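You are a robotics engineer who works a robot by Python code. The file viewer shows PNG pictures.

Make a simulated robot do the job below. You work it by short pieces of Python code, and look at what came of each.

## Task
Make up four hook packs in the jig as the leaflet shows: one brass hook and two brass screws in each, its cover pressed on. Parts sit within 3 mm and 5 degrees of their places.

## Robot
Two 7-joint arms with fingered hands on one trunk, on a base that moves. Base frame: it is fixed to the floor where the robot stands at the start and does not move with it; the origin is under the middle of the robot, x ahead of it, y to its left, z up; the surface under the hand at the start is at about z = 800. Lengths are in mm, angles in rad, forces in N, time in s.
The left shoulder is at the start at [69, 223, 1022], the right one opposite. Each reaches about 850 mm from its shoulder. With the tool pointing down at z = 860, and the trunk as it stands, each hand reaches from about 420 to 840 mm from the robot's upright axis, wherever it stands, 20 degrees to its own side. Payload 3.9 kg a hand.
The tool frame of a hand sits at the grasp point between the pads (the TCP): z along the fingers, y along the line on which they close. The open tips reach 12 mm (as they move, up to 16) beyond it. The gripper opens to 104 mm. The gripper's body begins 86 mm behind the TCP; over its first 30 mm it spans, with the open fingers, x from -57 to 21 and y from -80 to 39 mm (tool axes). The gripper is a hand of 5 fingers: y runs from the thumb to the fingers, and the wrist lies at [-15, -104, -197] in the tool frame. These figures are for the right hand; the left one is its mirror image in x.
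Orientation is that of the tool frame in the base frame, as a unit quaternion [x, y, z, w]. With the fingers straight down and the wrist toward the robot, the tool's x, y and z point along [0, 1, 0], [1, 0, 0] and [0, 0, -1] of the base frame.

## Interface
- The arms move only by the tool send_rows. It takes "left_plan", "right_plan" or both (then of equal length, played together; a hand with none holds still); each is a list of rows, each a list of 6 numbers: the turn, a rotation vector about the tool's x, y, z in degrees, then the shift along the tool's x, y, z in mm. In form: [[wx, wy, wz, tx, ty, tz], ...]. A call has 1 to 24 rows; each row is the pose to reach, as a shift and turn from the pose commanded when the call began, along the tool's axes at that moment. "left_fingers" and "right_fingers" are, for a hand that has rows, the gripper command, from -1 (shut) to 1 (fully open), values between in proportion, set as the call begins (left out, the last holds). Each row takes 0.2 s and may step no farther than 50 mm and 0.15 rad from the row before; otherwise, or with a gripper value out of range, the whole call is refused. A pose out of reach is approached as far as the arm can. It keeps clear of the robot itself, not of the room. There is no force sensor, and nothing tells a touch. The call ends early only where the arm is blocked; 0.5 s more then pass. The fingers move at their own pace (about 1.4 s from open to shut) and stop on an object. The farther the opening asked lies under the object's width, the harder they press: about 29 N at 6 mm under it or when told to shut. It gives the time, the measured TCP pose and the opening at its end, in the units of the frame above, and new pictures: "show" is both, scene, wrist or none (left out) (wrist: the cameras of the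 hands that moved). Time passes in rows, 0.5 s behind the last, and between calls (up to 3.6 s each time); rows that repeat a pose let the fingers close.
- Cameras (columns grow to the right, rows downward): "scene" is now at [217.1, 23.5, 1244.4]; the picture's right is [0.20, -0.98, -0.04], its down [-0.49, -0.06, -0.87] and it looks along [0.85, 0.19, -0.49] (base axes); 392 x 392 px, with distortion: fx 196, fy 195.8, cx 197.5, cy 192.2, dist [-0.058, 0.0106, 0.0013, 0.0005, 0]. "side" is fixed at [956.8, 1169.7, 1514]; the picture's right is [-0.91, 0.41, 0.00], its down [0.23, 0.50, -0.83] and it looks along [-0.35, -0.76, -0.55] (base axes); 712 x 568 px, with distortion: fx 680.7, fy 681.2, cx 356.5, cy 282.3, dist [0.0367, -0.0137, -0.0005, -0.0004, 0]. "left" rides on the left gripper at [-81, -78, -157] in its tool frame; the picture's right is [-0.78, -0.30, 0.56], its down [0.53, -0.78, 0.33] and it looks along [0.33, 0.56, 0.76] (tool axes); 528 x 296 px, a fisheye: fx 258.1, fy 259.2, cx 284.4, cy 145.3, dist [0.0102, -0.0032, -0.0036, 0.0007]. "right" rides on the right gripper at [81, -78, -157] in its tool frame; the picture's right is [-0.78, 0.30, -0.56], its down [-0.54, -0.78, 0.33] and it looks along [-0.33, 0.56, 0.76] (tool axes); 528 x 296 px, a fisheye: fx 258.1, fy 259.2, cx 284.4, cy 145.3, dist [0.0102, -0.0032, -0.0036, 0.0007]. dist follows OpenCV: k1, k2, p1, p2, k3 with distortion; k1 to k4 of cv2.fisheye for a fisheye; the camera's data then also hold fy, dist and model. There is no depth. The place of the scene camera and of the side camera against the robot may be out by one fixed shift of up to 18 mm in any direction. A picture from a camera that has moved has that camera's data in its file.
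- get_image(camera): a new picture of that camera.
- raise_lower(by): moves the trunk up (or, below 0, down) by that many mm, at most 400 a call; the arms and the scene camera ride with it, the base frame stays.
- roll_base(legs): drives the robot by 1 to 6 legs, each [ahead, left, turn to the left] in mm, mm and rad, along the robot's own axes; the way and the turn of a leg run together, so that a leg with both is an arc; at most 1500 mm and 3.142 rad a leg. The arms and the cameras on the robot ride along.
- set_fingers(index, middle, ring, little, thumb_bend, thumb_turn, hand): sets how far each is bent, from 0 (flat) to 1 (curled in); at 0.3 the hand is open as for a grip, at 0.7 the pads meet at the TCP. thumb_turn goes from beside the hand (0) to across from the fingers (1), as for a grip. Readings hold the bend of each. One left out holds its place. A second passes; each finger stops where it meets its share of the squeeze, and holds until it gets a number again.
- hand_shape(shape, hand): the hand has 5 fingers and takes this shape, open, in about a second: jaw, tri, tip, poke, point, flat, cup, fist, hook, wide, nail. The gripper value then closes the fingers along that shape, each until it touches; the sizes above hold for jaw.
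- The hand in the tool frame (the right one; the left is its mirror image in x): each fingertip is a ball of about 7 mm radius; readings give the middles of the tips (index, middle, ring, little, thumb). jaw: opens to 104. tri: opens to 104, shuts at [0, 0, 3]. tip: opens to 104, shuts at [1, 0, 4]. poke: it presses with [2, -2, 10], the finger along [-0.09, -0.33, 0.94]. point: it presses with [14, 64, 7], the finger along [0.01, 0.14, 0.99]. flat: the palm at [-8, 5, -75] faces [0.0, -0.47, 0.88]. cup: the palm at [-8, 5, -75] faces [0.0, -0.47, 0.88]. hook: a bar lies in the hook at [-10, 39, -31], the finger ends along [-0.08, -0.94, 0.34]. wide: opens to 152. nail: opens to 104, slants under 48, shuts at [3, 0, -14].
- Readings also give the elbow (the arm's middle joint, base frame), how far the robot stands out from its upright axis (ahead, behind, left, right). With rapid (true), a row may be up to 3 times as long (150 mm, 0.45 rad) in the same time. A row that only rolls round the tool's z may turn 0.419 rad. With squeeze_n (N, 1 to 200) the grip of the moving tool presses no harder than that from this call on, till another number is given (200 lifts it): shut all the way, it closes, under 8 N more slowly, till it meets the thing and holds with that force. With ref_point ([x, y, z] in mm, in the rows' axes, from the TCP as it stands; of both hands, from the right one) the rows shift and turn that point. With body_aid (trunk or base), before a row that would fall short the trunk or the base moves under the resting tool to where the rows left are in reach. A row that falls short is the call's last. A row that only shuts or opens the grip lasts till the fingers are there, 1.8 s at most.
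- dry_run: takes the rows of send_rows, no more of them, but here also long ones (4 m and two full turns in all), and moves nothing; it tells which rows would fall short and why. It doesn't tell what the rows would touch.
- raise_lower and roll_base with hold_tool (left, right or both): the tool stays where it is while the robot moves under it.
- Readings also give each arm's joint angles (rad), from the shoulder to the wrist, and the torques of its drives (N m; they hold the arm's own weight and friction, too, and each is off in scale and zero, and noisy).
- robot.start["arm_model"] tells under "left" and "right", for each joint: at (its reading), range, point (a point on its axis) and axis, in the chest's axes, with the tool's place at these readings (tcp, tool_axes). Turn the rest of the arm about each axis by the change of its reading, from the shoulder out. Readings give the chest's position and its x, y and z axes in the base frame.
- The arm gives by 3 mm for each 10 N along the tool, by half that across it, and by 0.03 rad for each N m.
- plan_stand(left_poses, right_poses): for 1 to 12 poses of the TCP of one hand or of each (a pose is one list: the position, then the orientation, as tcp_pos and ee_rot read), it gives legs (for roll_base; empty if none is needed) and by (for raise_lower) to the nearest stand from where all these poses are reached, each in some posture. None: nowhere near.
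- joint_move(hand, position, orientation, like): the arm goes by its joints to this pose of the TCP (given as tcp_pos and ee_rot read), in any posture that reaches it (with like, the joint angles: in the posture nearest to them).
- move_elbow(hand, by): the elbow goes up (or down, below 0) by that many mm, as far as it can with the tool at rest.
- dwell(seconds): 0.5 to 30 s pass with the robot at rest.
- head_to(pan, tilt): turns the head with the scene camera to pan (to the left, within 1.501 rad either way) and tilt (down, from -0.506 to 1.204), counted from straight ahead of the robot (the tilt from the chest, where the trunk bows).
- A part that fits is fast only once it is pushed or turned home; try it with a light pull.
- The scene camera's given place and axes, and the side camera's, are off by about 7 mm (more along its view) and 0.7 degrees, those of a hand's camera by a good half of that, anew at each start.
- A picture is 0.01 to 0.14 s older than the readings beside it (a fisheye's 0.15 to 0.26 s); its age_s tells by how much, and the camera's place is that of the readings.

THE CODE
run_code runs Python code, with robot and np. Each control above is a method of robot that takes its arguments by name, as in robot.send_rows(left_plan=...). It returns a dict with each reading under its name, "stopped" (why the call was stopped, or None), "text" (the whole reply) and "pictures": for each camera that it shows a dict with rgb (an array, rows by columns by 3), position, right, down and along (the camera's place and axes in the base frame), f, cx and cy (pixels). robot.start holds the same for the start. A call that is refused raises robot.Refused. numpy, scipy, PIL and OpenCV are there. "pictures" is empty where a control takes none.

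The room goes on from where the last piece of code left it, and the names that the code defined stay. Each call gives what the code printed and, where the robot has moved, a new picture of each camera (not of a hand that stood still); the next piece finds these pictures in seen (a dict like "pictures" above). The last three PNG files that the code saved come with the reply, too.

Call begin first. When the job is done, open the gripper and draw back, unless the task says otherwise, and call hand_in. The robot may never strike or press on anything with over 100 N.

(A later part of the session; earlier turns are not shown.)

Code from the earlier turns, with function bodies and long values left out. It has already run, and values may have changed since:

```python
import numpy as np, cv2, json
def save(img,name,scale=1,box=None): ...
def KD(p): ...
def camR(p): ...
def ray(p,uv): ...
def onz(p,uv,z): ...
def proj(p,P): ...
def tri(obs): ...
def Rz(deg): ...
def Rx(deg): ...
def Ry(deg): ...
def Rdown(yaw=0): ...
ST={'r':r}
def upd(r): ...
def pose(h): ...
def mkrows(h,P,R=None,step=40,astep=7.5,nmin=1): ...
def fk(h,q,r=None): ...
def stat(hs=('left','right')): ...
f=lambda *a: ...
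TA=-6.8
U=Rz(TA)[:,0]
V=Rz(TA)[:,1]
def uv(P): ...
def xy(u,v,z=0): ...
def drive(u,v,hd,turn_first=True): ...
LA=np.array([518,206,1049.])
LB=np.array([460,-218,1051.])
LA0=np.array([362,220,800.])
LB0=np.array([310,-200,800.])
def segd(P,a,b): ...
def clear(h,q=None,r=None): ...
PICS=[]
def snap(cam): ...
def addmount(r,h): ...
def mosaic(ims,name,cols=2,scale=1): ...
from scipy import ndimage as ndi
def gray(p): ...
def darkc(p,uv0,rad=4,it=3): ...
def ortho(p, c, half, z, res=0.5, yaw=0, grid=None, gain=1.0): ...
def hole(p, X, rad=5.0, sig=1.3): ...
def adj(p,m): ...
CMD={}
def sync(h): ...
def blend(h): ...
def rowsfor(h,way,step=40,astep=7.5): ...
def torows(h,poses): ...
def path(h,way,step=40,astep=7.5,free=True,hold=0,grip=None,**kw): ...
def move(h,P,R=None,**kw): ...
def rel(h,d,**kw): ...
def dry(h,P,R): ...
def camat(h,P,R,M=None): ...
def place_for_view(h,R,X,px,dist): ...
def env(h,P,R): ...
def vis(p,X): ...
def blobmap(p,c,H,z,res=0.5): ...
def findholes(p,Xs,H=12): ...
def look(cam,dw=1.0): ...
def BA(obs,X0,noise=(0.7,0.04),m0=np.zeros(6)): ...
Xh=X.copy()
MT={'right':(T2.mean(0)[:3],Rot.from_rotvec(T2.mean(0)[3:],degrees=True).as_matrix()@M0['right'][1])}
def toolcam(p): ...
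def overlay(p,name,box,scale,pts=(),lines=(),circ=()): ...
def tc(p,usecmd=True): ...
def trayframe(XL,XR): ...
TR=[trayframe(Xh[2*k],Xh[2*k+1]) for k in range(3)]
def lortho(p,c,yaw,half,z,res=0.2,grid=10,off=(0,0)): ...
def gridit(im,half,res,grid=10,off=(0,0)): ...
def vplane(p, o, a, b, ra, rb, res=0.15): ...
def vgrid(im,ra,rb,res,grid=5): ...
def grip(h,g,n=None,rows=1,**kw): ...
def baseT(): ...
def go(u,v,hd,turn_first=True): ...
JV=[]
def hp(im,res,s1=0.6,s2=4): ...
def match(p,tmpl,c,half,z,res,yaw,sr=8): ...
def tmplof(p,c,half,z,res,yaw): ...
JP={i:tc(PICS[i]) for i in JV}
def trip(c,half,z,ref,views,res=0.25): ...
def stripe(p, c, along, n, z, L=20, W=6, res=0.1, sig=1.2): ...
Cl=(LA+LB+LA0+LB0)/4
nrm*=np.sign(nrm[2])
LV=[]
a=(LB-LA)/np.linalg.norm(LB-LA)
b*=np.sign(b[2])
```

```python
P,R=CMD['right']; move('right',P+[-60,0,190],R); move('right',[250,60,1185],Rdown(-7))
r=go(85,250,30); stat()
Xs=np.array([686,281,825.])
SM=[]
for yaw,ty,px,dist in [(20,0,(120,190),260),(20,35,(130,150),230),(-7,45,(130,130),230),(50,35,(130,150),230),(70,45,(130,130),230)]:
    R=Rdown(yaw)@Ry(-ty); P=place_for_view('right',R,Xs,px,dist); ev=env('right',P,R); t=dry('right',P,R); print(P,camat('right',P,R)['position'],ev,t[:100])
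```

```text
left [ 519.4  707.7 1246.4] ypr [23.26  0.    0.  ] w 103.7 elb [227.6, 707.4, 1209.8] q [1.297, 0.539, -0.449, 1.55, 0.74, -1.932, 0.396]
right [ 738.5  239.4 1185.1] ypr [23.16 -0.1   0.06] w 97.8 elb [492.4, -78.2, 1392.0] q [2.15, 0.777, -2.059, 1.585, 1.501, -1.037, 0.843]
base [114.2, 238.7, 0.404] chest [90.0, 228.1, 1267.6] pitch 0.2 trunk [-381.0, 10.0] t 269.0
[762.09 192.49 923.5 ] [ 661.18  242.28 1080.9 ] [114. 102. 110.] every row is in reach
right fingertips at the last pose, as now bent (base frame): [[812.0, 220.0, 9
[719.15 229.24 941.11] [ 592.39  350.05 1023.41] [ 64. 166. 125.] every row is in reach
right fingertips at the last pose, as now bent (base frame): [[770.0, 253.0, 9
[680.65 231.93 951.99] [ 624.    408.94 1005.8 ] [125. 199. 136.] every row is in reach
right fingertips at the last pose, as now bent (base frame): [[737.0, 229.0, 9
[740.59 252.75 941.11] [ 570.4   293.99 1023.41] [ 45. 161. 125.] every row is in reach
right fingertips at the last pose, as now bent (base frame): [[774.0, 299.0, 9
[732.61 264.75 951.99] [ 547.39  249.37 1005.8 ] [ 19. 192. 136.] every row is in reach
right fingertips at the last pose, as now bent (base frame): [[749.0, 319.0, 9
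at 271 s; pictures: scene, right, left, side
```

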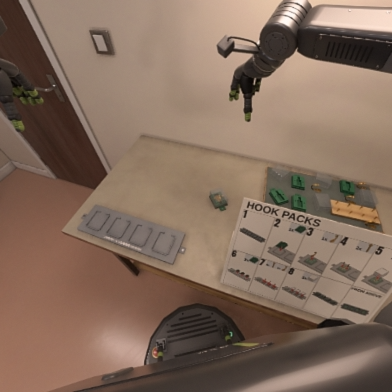

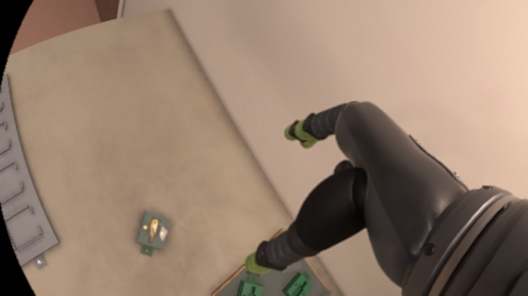

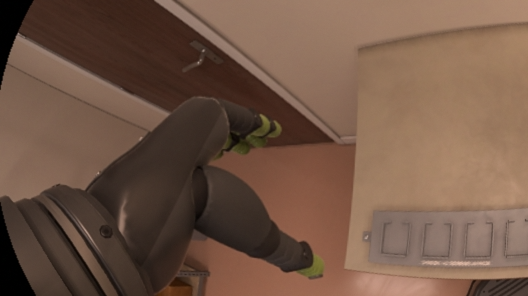

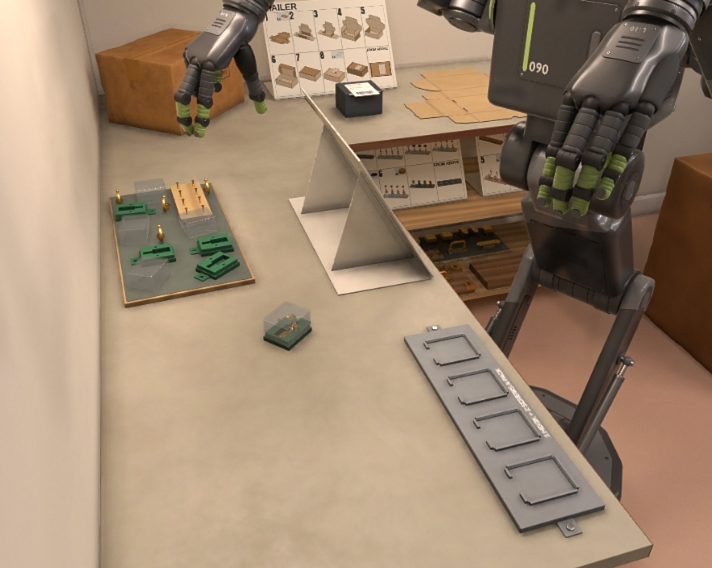

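```python
SM=[]
for yaw,ty,px,dist in [(10,0,(120,190),240),(-7,30,(130,150),210),(-7,50,(170,130),200),(-7,70,(130,110),170),(15,70,(130,110),170)]:
    R=Rdown(yaw)@Ry(-ty); P=place_for_view('right',R,Xs,px,dist); ev=env('right',P,R); t=dry('right',P,R); print(P,camat('right',P,R)['position'],ev,t[:60])
    if ev[0]>70 and ev[2]>75 and t.startswith('every'):
        if not SM: move('right',P+[0,0,130],R); print(clear('right'))
        move('right',P,R); SM.append(look('right')['id']); print(clear('right'))
        if clear('right').min()<90: break
ims=[]
for i in SM:
    p=tc(PICS[i]); q=proj(p,Xs)[0].astype(int); ims.append(overlay(p,None,(max(q[0]-65,0),max(q[1]-65,0),q[0]+65,q[1]+65),3.6))
mosaic(ims,'a.png',3)
```

```text
[747.96 183.22 903.81] [ 657.23  249.78 1061.21] [ 86. 118.  91.] every row is in reach
right fingertips at the last pose, as 
[266. 227. 201.]
[213. 142. 143.]
[695.55 202.5  917.52] [ 636.5   359.97 1013.18] [ 75. 181. 102.] every row is in reach
right fingertips at the last pose, as 
[207. 115. 126.]
[675.06 240.27 911.87] [618.91 421.29 950.76] [138. 206.  95.] every row is in reach
right fingertips at the last pose, as 
[165. 110. 172.]
[692.12 233.56 935.97] [636.32 417.44 913.4 ] [150. 188.  79.] every row is in reach
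right fingertips at the last pose, as 
[136. 104. 189.]
[709.45 239.3  935.97] [588.82 388.89 913.4 ] [128. 187.  79.] every row is in reach
right fingertips at the last pose, as 
[150.  86. 169.]
at 293 s; pictures: scene, right, side, a.png
```

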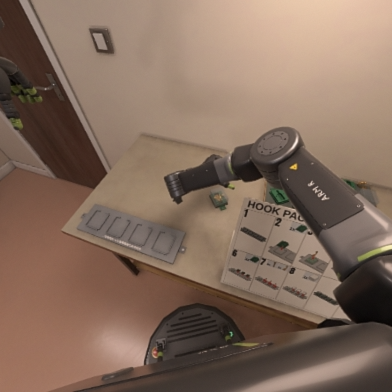

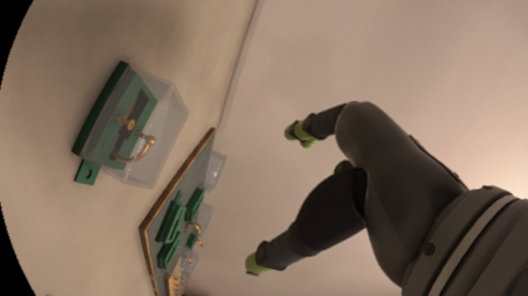

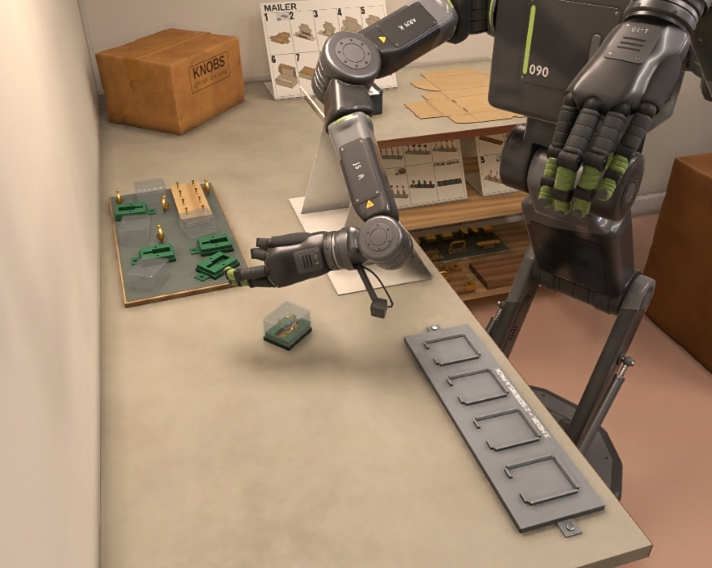

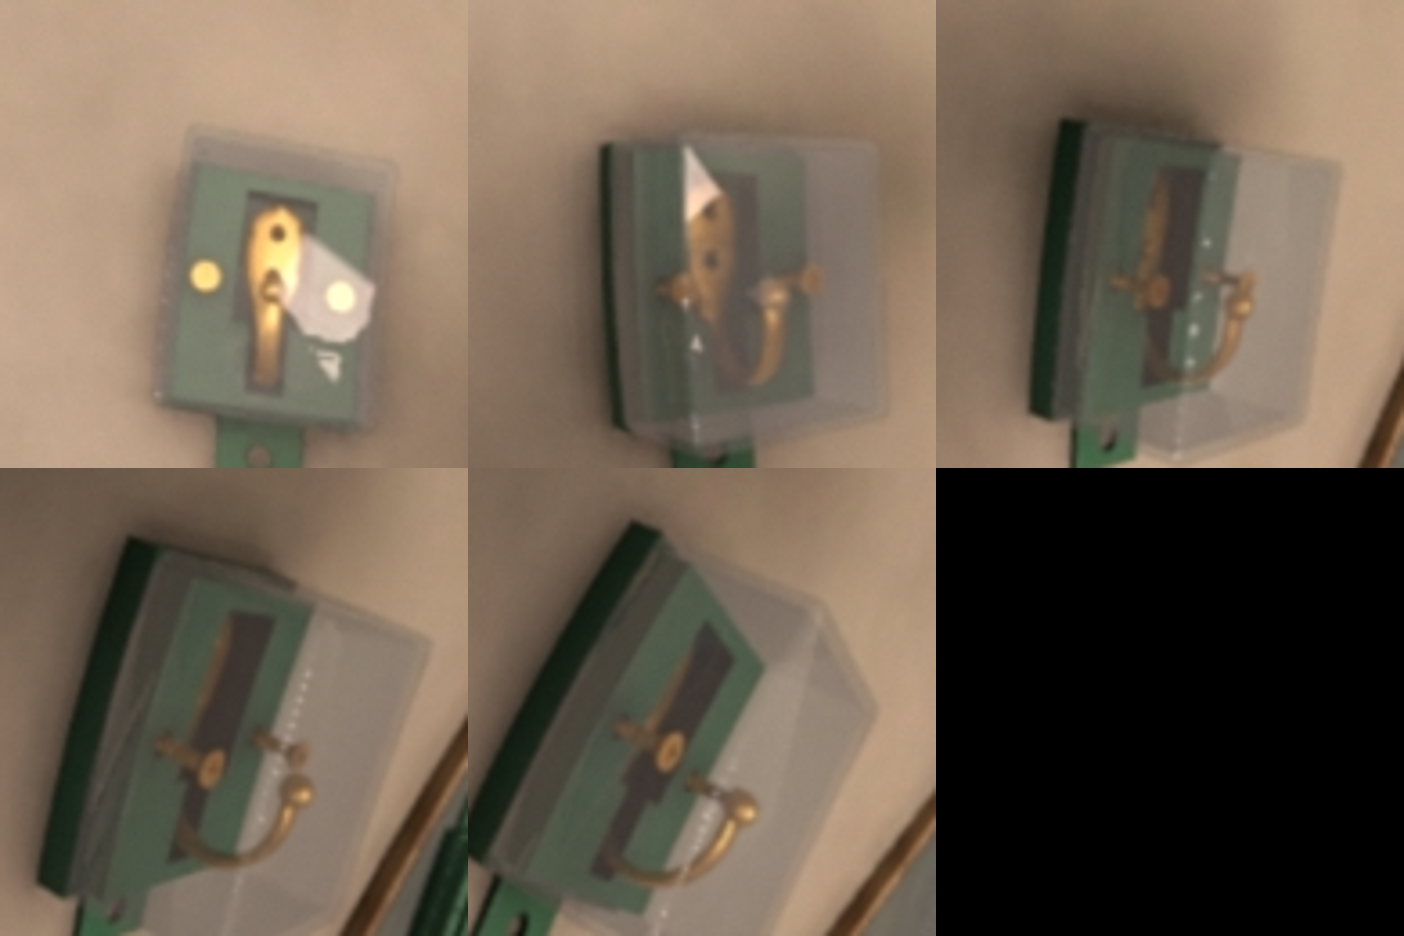

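```python
P,R=CMD['right']; move('right',P+[0,0,150],R); print(clear('right')); move('right',[720,150,1150],Rdown(0)); print(clear('right'))
SP=[tc(PICS[i]) for i in SM]
def mp(k,x,y):
    q=proj(SP[k],Xs)[0].astype(int); return (SP[k],(max(q[0]-65,0)+(x%468)/3.6-0.5,max(q[1]-65,0)+(y%468)/3.6-0.5))
h1,e=tri([mp(0,206,276),mp(2,1157,292),mp(3,212,769),mp(4,670,750)]);print('head1',h1,e)
h2,e=tri([mp(0,341,296),mp(1,811,280),mp(3,300,753)]);print('head2',h2,e)
b1,e=tri([mp(2,1118,284),mp(3,163,746),mp(4,622,726)]);print('base1',b1,e)
b2,e=tri([mp(2,1210,276),mp(3,257,739),mp(4,694,782)]);print('base2',b2,e)
kb,e=tri([mp(0,272,286),mp(1,772,296),mp(2,1241,306),mp(3,298,794),mp(4,741,812)]);print('ball',kb,e)
cc,e=tri([mp(0,399,161),mp(1,878,143),mp(2,1343,161),mp(3,434,638),mp(4,879,710)]);print('cover corner',cc,e)
cs,yaws=trayframe(h2,h1); print(cs,yaws,np.linalg.norm(h1-h2))
ex,ey=Rz(yaws)[:,0],Rz(yaws)[:,1]; print('ball local',(kb-cs)@ex,(kb-cs)@ey,'cover',(cc-cs)@ex,(cc-cs)@ey)
ims=[vgrid(vplane(SP[3],[*(cs+ey*o)[:2],0],ex,[0,0,1],(-40,55),(795,860),0.14)*1.5,(-40,55),(795,860),0.14) for o in (0,-17.5,-27)]
ims.append(vgrid(vplane(SP[0],[*cs[:2],808],ex,ey,(-40,55),(-32,33),0.14)*1.2,(-40,55),(-32,33),0.14))
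mosaic(ims,'a.png',2)
```

```text
[246. 187. 172.]
[251. 254. 229.]
head1 [673.02 280.91 827.57] [array([ 0.1, -0.1]), array([-0.5, -0.5]), array([-0.4,  0.5]), array([0.7, 0.4])]
head2 [692.5  251.7  827.23] [array([ 0.1, -0.1]), array([ 0. , -0.7]), array([-0.4,  0.9])]
base1 [673.03 280.25 815.57] [array([-0.5, -0.9]), array([-0. ,  0.4]), array([0.3, 0.8])]
base2 [692.37 250.61 815.75] [array([-0.3, -0.2]), array([ 0., -0.]), array([0.2, 0.4])]
ball [680.5  265.67 838.23] [array([0. , 0.8]), array([ 0.2, -0.2]), array([-1. , -0.2]), array([-0.1,  0.4]), array([ 1.4, -0.5])]
cover corner [724.66 261.57 843.75] [array([0. , 0.3]), array([ 0.4, -1.2]), array([-0.6,  0.4]), array([-0.5,  0.8]), array([ 0.6, -0.2])]
[682.76 266.31 827.4 ] -146.30428285670052 35.11873302650726
ball local 2.2323711417767065 -0.7263105463994689 cover -32.23649509974503 27.18116183436033
at 300 s; pictures: scene, right, side, a.png
```

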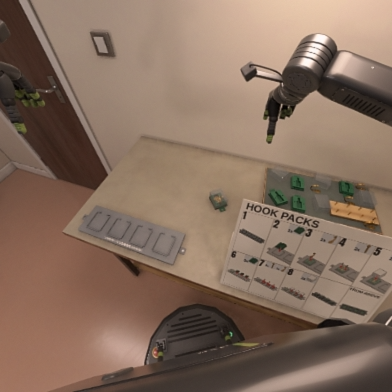

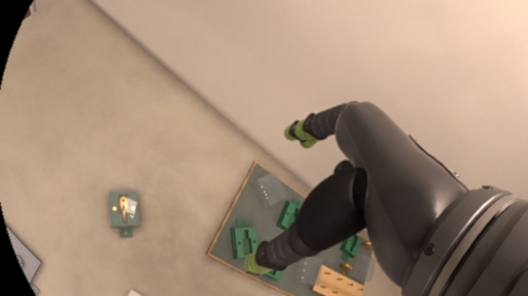

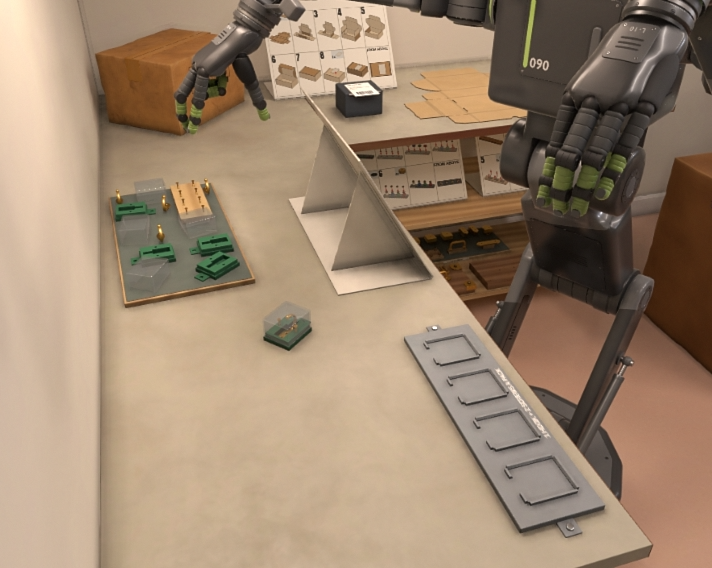

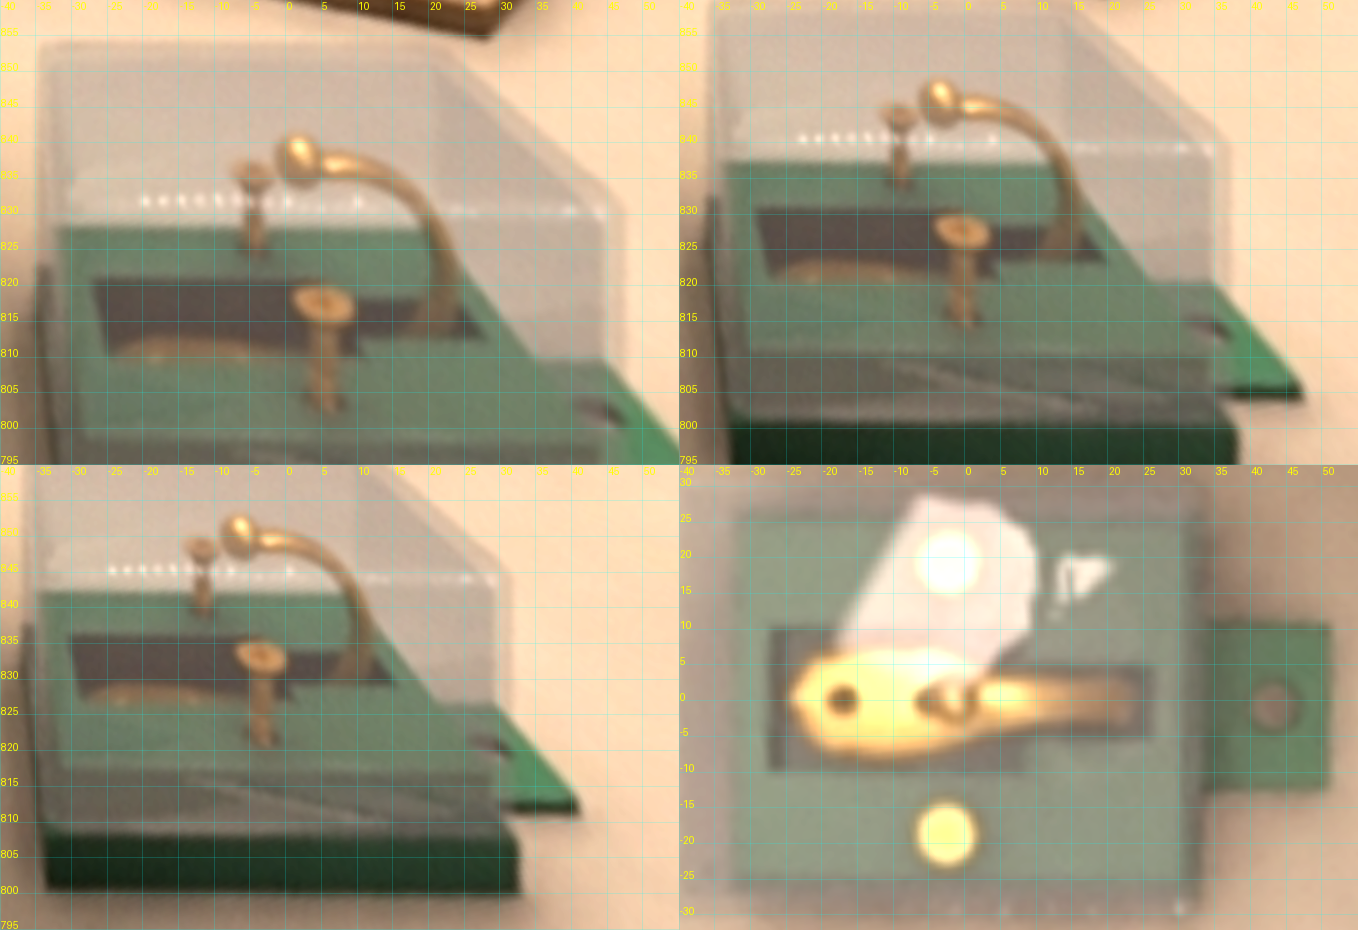

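```python
r=go(85,120,30)
c,yaw=TR[1]
grip('right',0.55)
move('right',[c[0]+10,c[1]-30,1000],Rdown(yaw)); print(clear('right'))
move('right',[c[0]+10,c[1]-50,900],Rdown(yaw)); print(clear('right'))
p=tc(look('right'))
for j,q in findholes(p,Xh): print(j,onz(p,q,828.1)[0]-Xh[j])
move('right',[c[0],c[1],860],Rdown(yaw)); print(clear('right')); stat(['right'])
p=tc(look('right'))
def trayl(c,yaw,R=None):
    R=Rz(yaw) if R is None else R; T=lambda L:np.array(L,float)@R.T+c
    rect=lambda a,b,z:[(a,b,z),(a,-b,z),(-a,-b,z),(-a,b,z),(a,b,z)]
    pk=[(-26,9.9,0),(8,9.9,0),(8,4.8,0),(26,4.8,0),(26,-4.8,0),(8,-4.8,0),(8,-9.9,0),(-26,-9.9,0),(-26,9.9,0)]
    return [T(rect(30.5,24.3,0)),T(pk),T([(33.3,27,-16),(-33.3,27,-16),(-33.3,-27,-16)])],T([(0,17.5,0),(0,-17.5,0)])
L,H=trayl(c,yaw); overlay(p,'a.png',(180,100,380,296),5,pts=H,lines=L);
```

```text
[230. 190. 198.]
[201. 131. 155.]
0 [-0.18  0.3  -0.02]
1 [-0.23  0.37  0.06]
2 [-0.07  0.54 -0.17]
3 [-0.02  0.66 -0.23]
4 [-0.56  0.67  0.05]
5 [-0.6   0.75  0.08]
[167. 107. 133.]
right [722.8 -55.3 859.8] ypr [-4.7  -0.01 -0.16] w 79.4 elb [460.0, -279.3, 1206.1] q [1.211, 1.051, -1.759, 1.595, 0.607, -0.909, 1.527]
base [100.9, 108.5, 0.406] chest [75.3, 97.2, 1273.0] pitch 0.1 trunk [-388.0, 4.0] t 310.4
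at 311 s; pictures: scene, right, left, side, a.png
```

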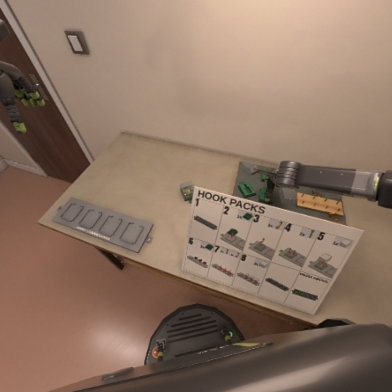

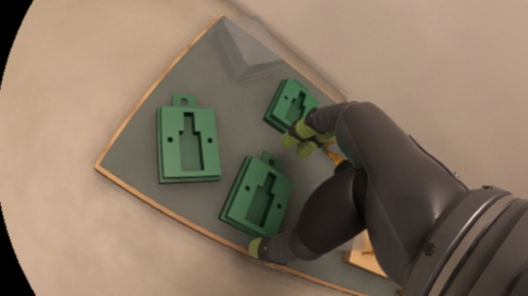

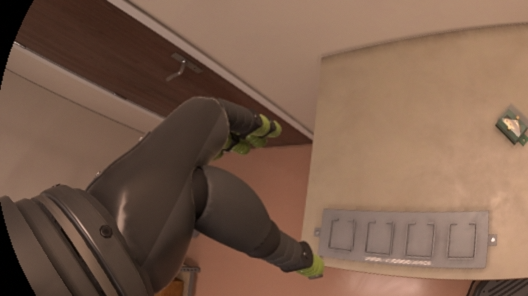

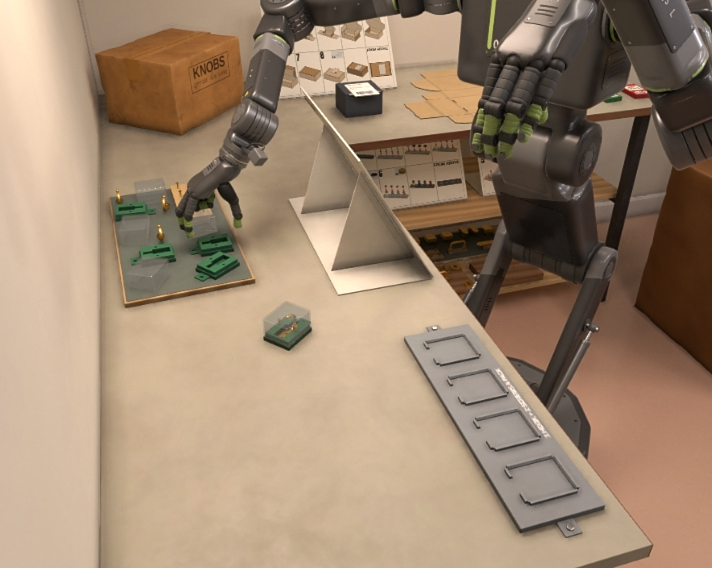

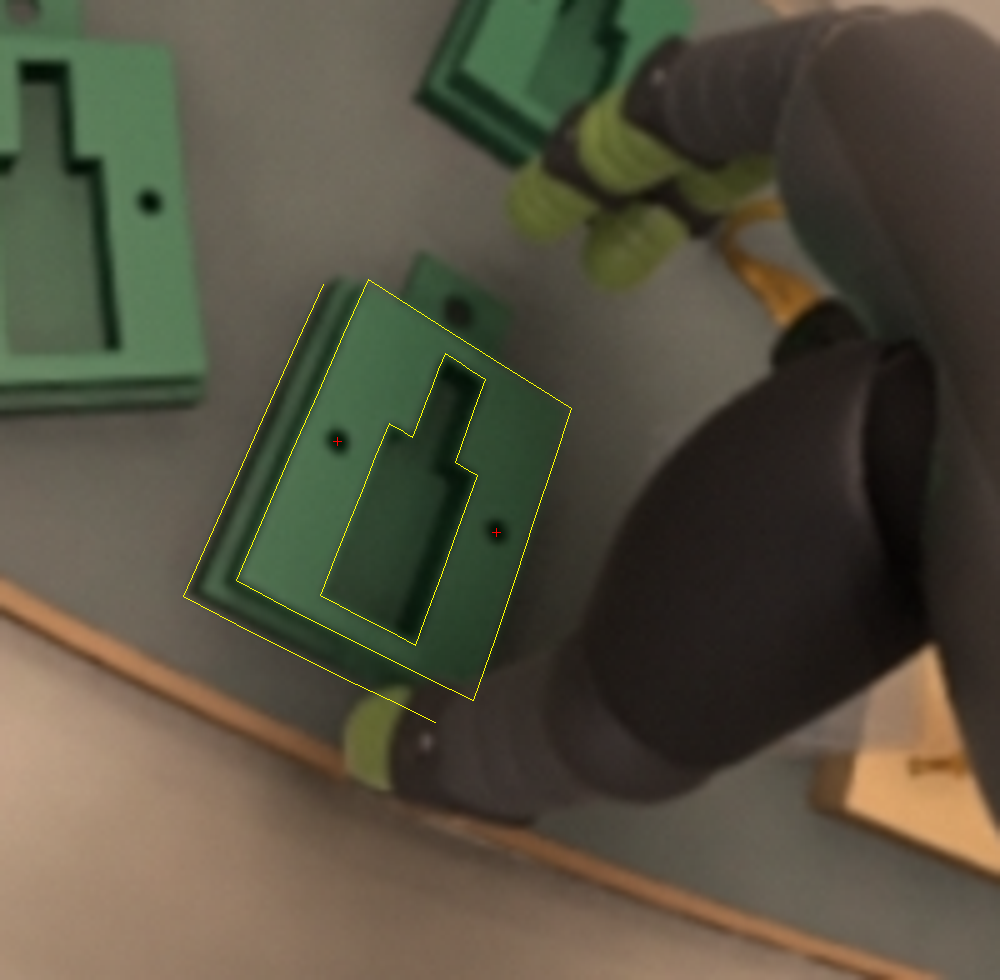

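```python
r=rel('right',[0,0,827.8-860],step=12); print(clear('right')); stat(['right'])
r=grip('right',-1,n=12); print(r['right_gripper_width'],r['right_fingertips'])
p=tc(look('right')); stat(['right']); print(ST['r']['right_fingertips'])
L,H=trayl(c,yaw); overlay(p,'a.png',(180,100,380,296),5,pts=H,lines=L);
```

```text
[148.  91. 135.]
right [722.6 -56.  827.7] ypr [-4.78  0.    0.  ] w 79.4 elb [464.4, -267.3, 1189.0] q [1.141, 1.007, -1.756, 1.517, 0.557, -0.853, 1.569]
base [100.9, 108.4, 0.406] chest [75.2, 96.9, 1273.0] pitch 0.1 trunk [-388.0, 4.0] t 312.4
58.0 [[8.9, 35.4, 4.0], [-7.0, 37.1, 4.5], [-25.3, -6.7, -60.2], [-36.5, -7.2, -66.0], [0.0, -36.2, 3.6]]
right [721.5 -56.3 829.2] ypr [-4.62  0.08 -0.08] w 58.2 elb [463.0, -263.7, 1189.9] q [1.141, 1.005, -1.754, 1.515, 0.555, -0.853, 1.567]
base [100.9, 108.4, 0.406] chest [74.3, 97.1, 1271.8] pitch 0.1 trunk [-388.0, 4.0] t 315.4
[[8.9, 35.4, 4.0], [-7.0, 37.1, 4.5], [-25.3, -6.7, -60.2], [-36.5, -7.2, -66.0], [0.0, -36.2, 3.6]]
at 315 s; pictures: scene, right, side, a.png
```

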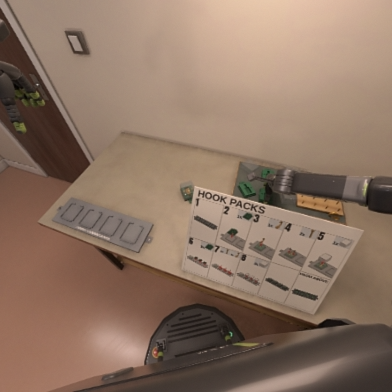

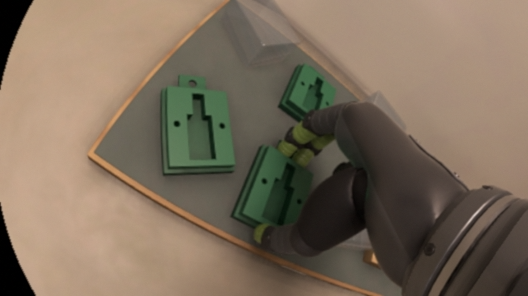

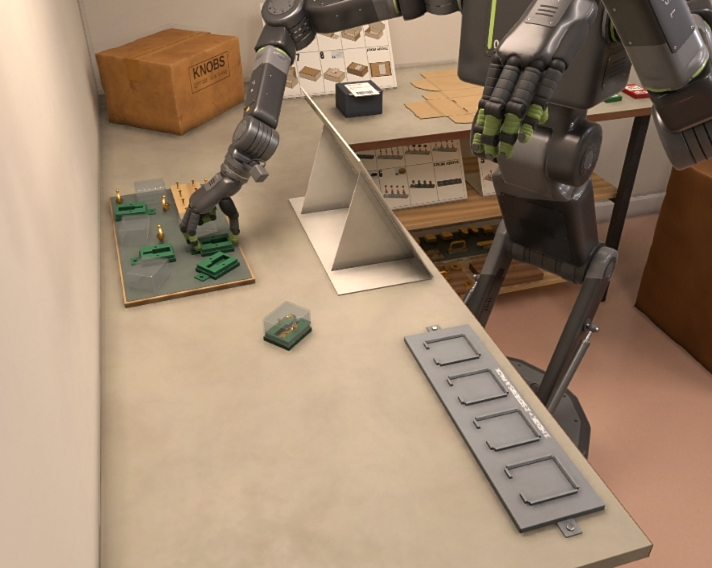

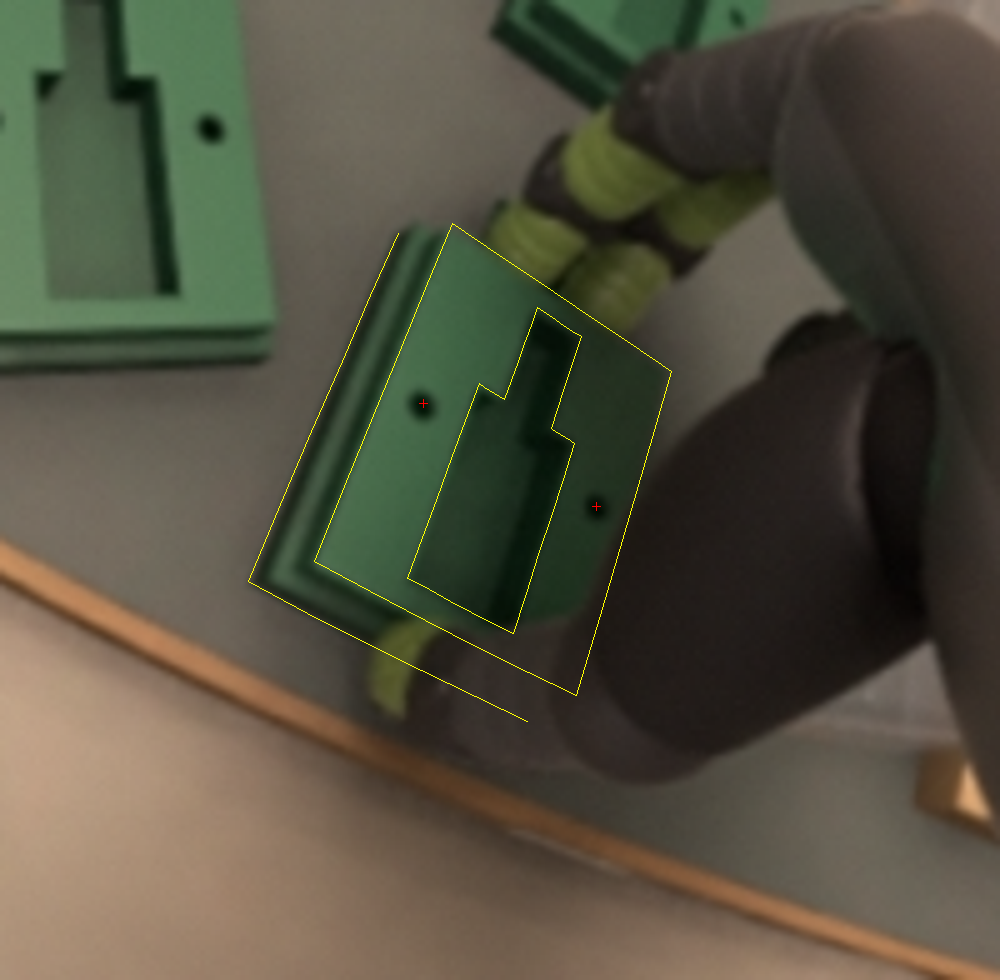

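```python
pg=PICS[-1]
rel('right',[0,0,16],step=6); rel('right',[0,0,60],step=20)
ph=look('right'); print(ST['r']['right_gripper_width'])
P,R=ph['tool']['right']
# tray pose in tool frame as gripped
Pg=tc(pg)['position']-camR(tc(pg))@MT['right'][1].T@MT['right'][0]; Rg=camR(tc(pg))@MT['right'][1].T
ct=Rg.T@(c-Pg); Rt=Rg.T@Rz(yaw); print(ct,Rt)
L,H=trayl(ct,0,Rt)
mosaic([overlay(toolcam(pg),None,(210,120,330,260),5,pts=H,lines=L),overlay(toolcam(ph),None,(210,120,330,260),5,pts=H,lines=L)],'a.png',2)
```

```text
54.5
[-0.43  0.09  0.43] [[ 0.  1.  0.]
 [ 1. -0.  0.]
 [ 0.  0. -1.]]
at 319 s; pictures: scene, right, side, a.png
```

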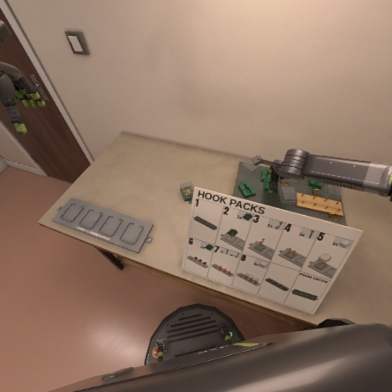

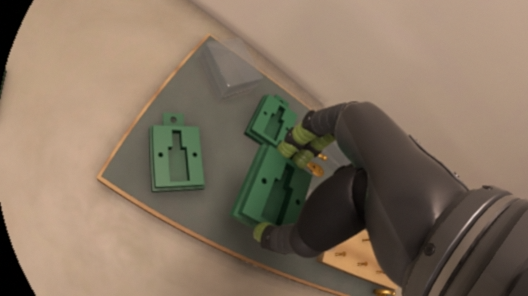

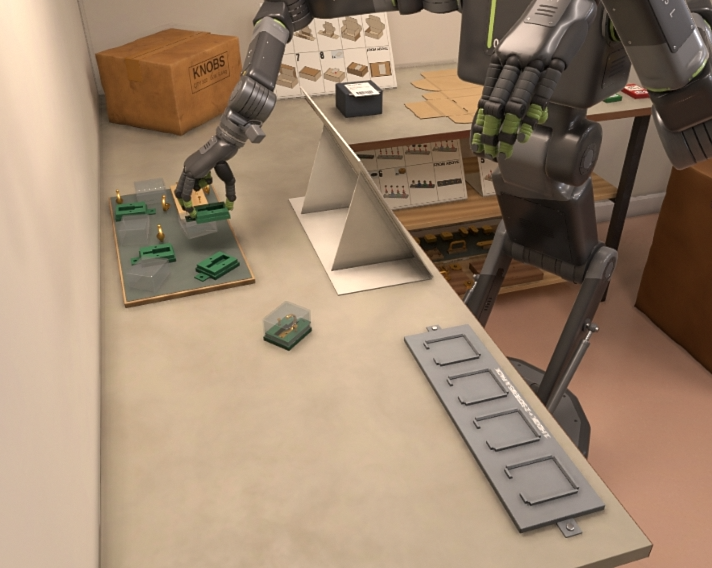

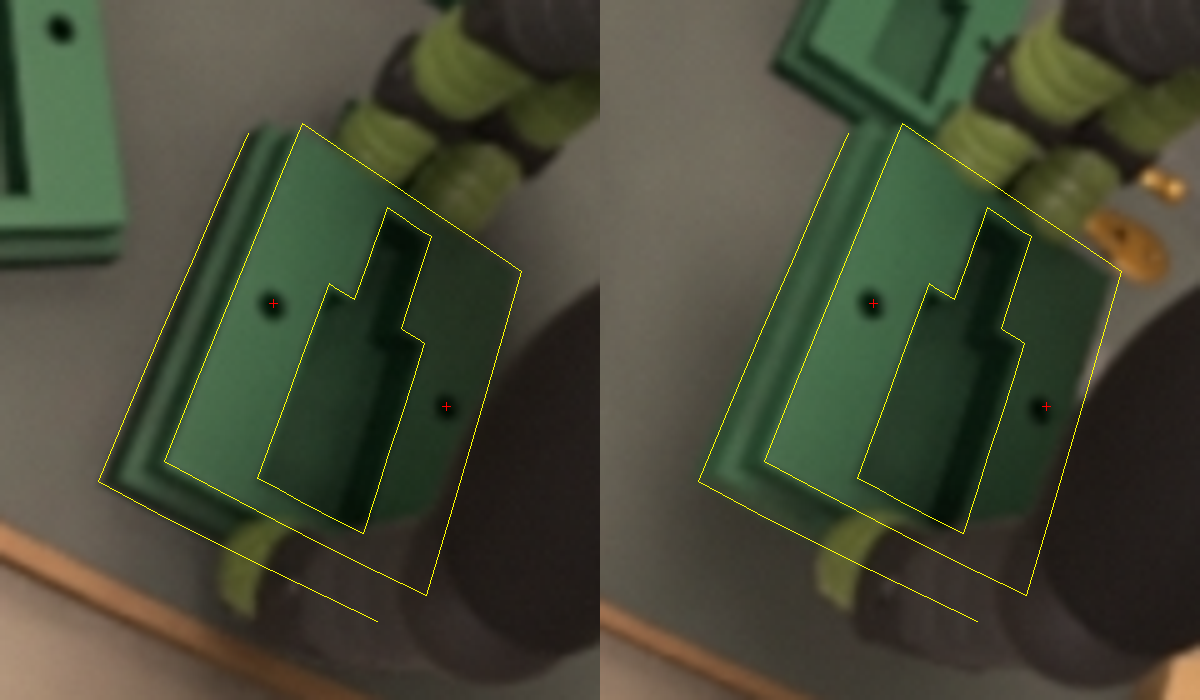

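```python
r=rel('right',[0,0,-70],step=18); print(r['right_gripper_width'],r['right_fingertips'])
ims=[]
for k in range(3):
    ph=look('right',1.0 if k==0 else 3.0); r=ST['r']; print(r['t'],r['right_gripper_width'],r['right_fingertips'],r['right_bend'])
    ims.append(overlay(toolcam(ph),None,(210,120,330,260),3.8,pts=H,lines=L))
mosaic(ims,'a.png',3)
save(snap('side')['rgb'],'b.png',8,(165,190,265,270))
```

```text
54.1 [[8.8, 36.1, 4.0], [-8.5, 34.7, 4.9], [-24.7, -4.5, -65.0], [-37.0, -4.7, -71.5], [-0.1, -34.9, 3.2]]
321.0 54.0 [[8.8, 36.1, 4.0], [-8.5, 34.7, 4.9], [-24.7, -4.8, -66.7], [-37.0, -4.7, -71.5], [-0.1, -34.9, 3.2]] [0.48, 0.48, 1.0, 1.0, 0.51, 1.0]
324.0 54.1 [[8.8, 36.1, 4.0], [-8.5, 34.7, 4.9], [-24.7, -4.8, -66.7], [-37.0, -4.7, -71.5], [0.3, -34.5, 3.0]] [0.48, 0.48, 1.0, 1.0, 0.5, 0.99]
327.0 54.1 [[8.8, 36.1, 4.0], [-8.5, 34.7, 4.9], [-24.7, -4.8, -66.7], [-37.0, -4.7, -71.5], [0.9, -35.9, 2.8]] [0.48, 0.48, 1.0, 1.0, 0.5, 1.0]
at 327 s; pictures: scene, right, side, a.png, b.png
```

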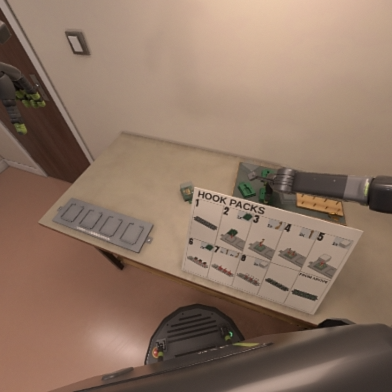

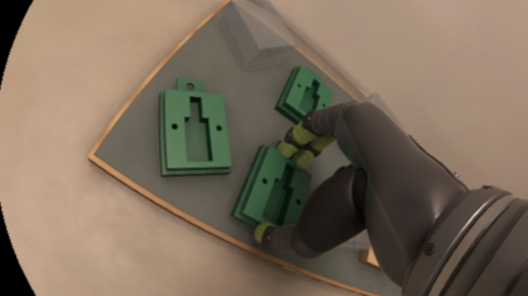

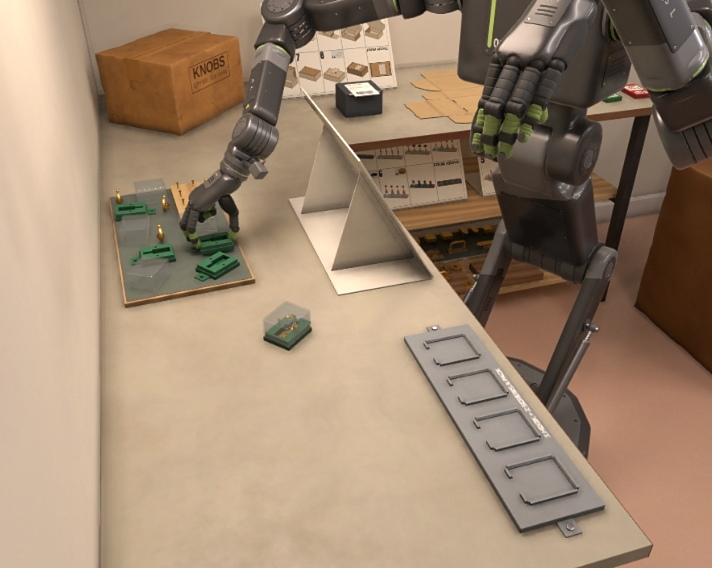

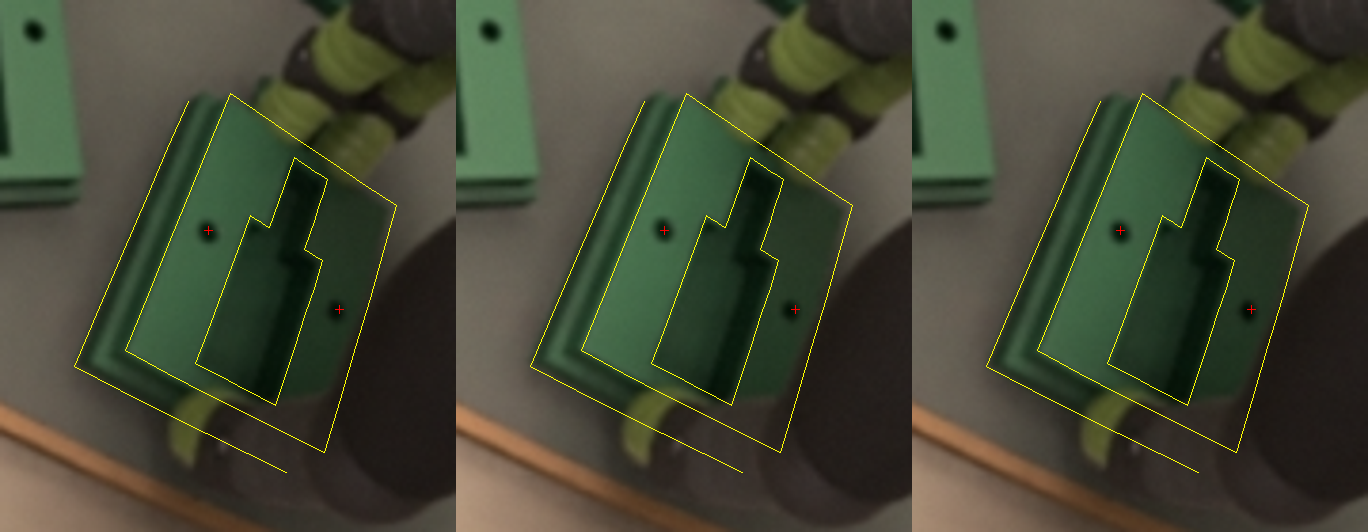

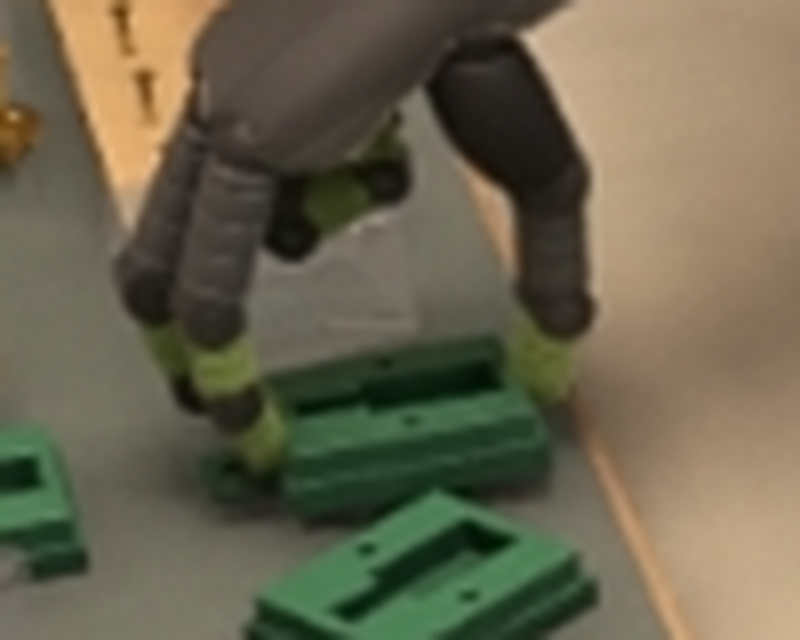

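```python
def lift_to(z,h='right',step=35):
    P,R=CMD[h]; return move(h,[P[0],P[1],z],R,step=step)
rel('right',[0,0,30],step=10); lift_to(1150)
r=go(-110,820,0,turn_first=False); stat(['right'])
NEST=[xy(401.6,761.2-95*k,810) for k in range(4)]
path('right',[(NEST[0]+[0,-30,240],Rdown(TA)),(NEST[0]+[0,0,75],None)],step=30)
ph=look('right'); stat(['right'])
def nestl(c,yaw=TA):
    T=lambda L:np.array(L,float)@Rz(yaw).T+c
    z=4.3
    return [T([(-34.5,31.2,z),(34.5,31.2,z)]),T([(-34.5,-31.2,z),(34.5,-31.2,z)]),T([(-37.25,28,z),(-37.25,-28,z)]),T([(37.25,28,z),(37.25,14,z)]),T([(37.25,-28,z),(37.25,-14,z)])]
mosaic([overlay(toolcam(ph),None,(180,120,330,280),4.5,pts=H,lines=L),overlay(tc(ph),None,(180,120,330,280),4.5,lines=nestl(NEST[0]))],'a.png',2)
```

```text
right [ 444.   372.8 1151.5] ypr [-34.56   0.1    0.05] w 53.7 elb [76.9, 292.9, 1296.9] q [1.703, 1.187, -1.511, 1.798, 1.087, -1.438, 1.098]
base [-11.6, 826.2, -0.114] chest [-39.9, 829.6, 1278.2] pitch 0.1 trunk [-392.0, -1.0] t 335.8
right [489.2 705.4 886.3] ypr [-7.13  0.16 -0.01] w 52.9 elb [244.8, 448.8, 1177.4] q [1.246, 0.44, -1.742, 1.62, 0.574, -1.159, 1.501]
base [-11.6, 826.2, -0.114] chest [-39.3, 830.8, 1275.9] pitch 0.1 trunk [-392.0, -1.0] t 341.2
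at 341 s; pictures: scene, right, left, side, a.png
```

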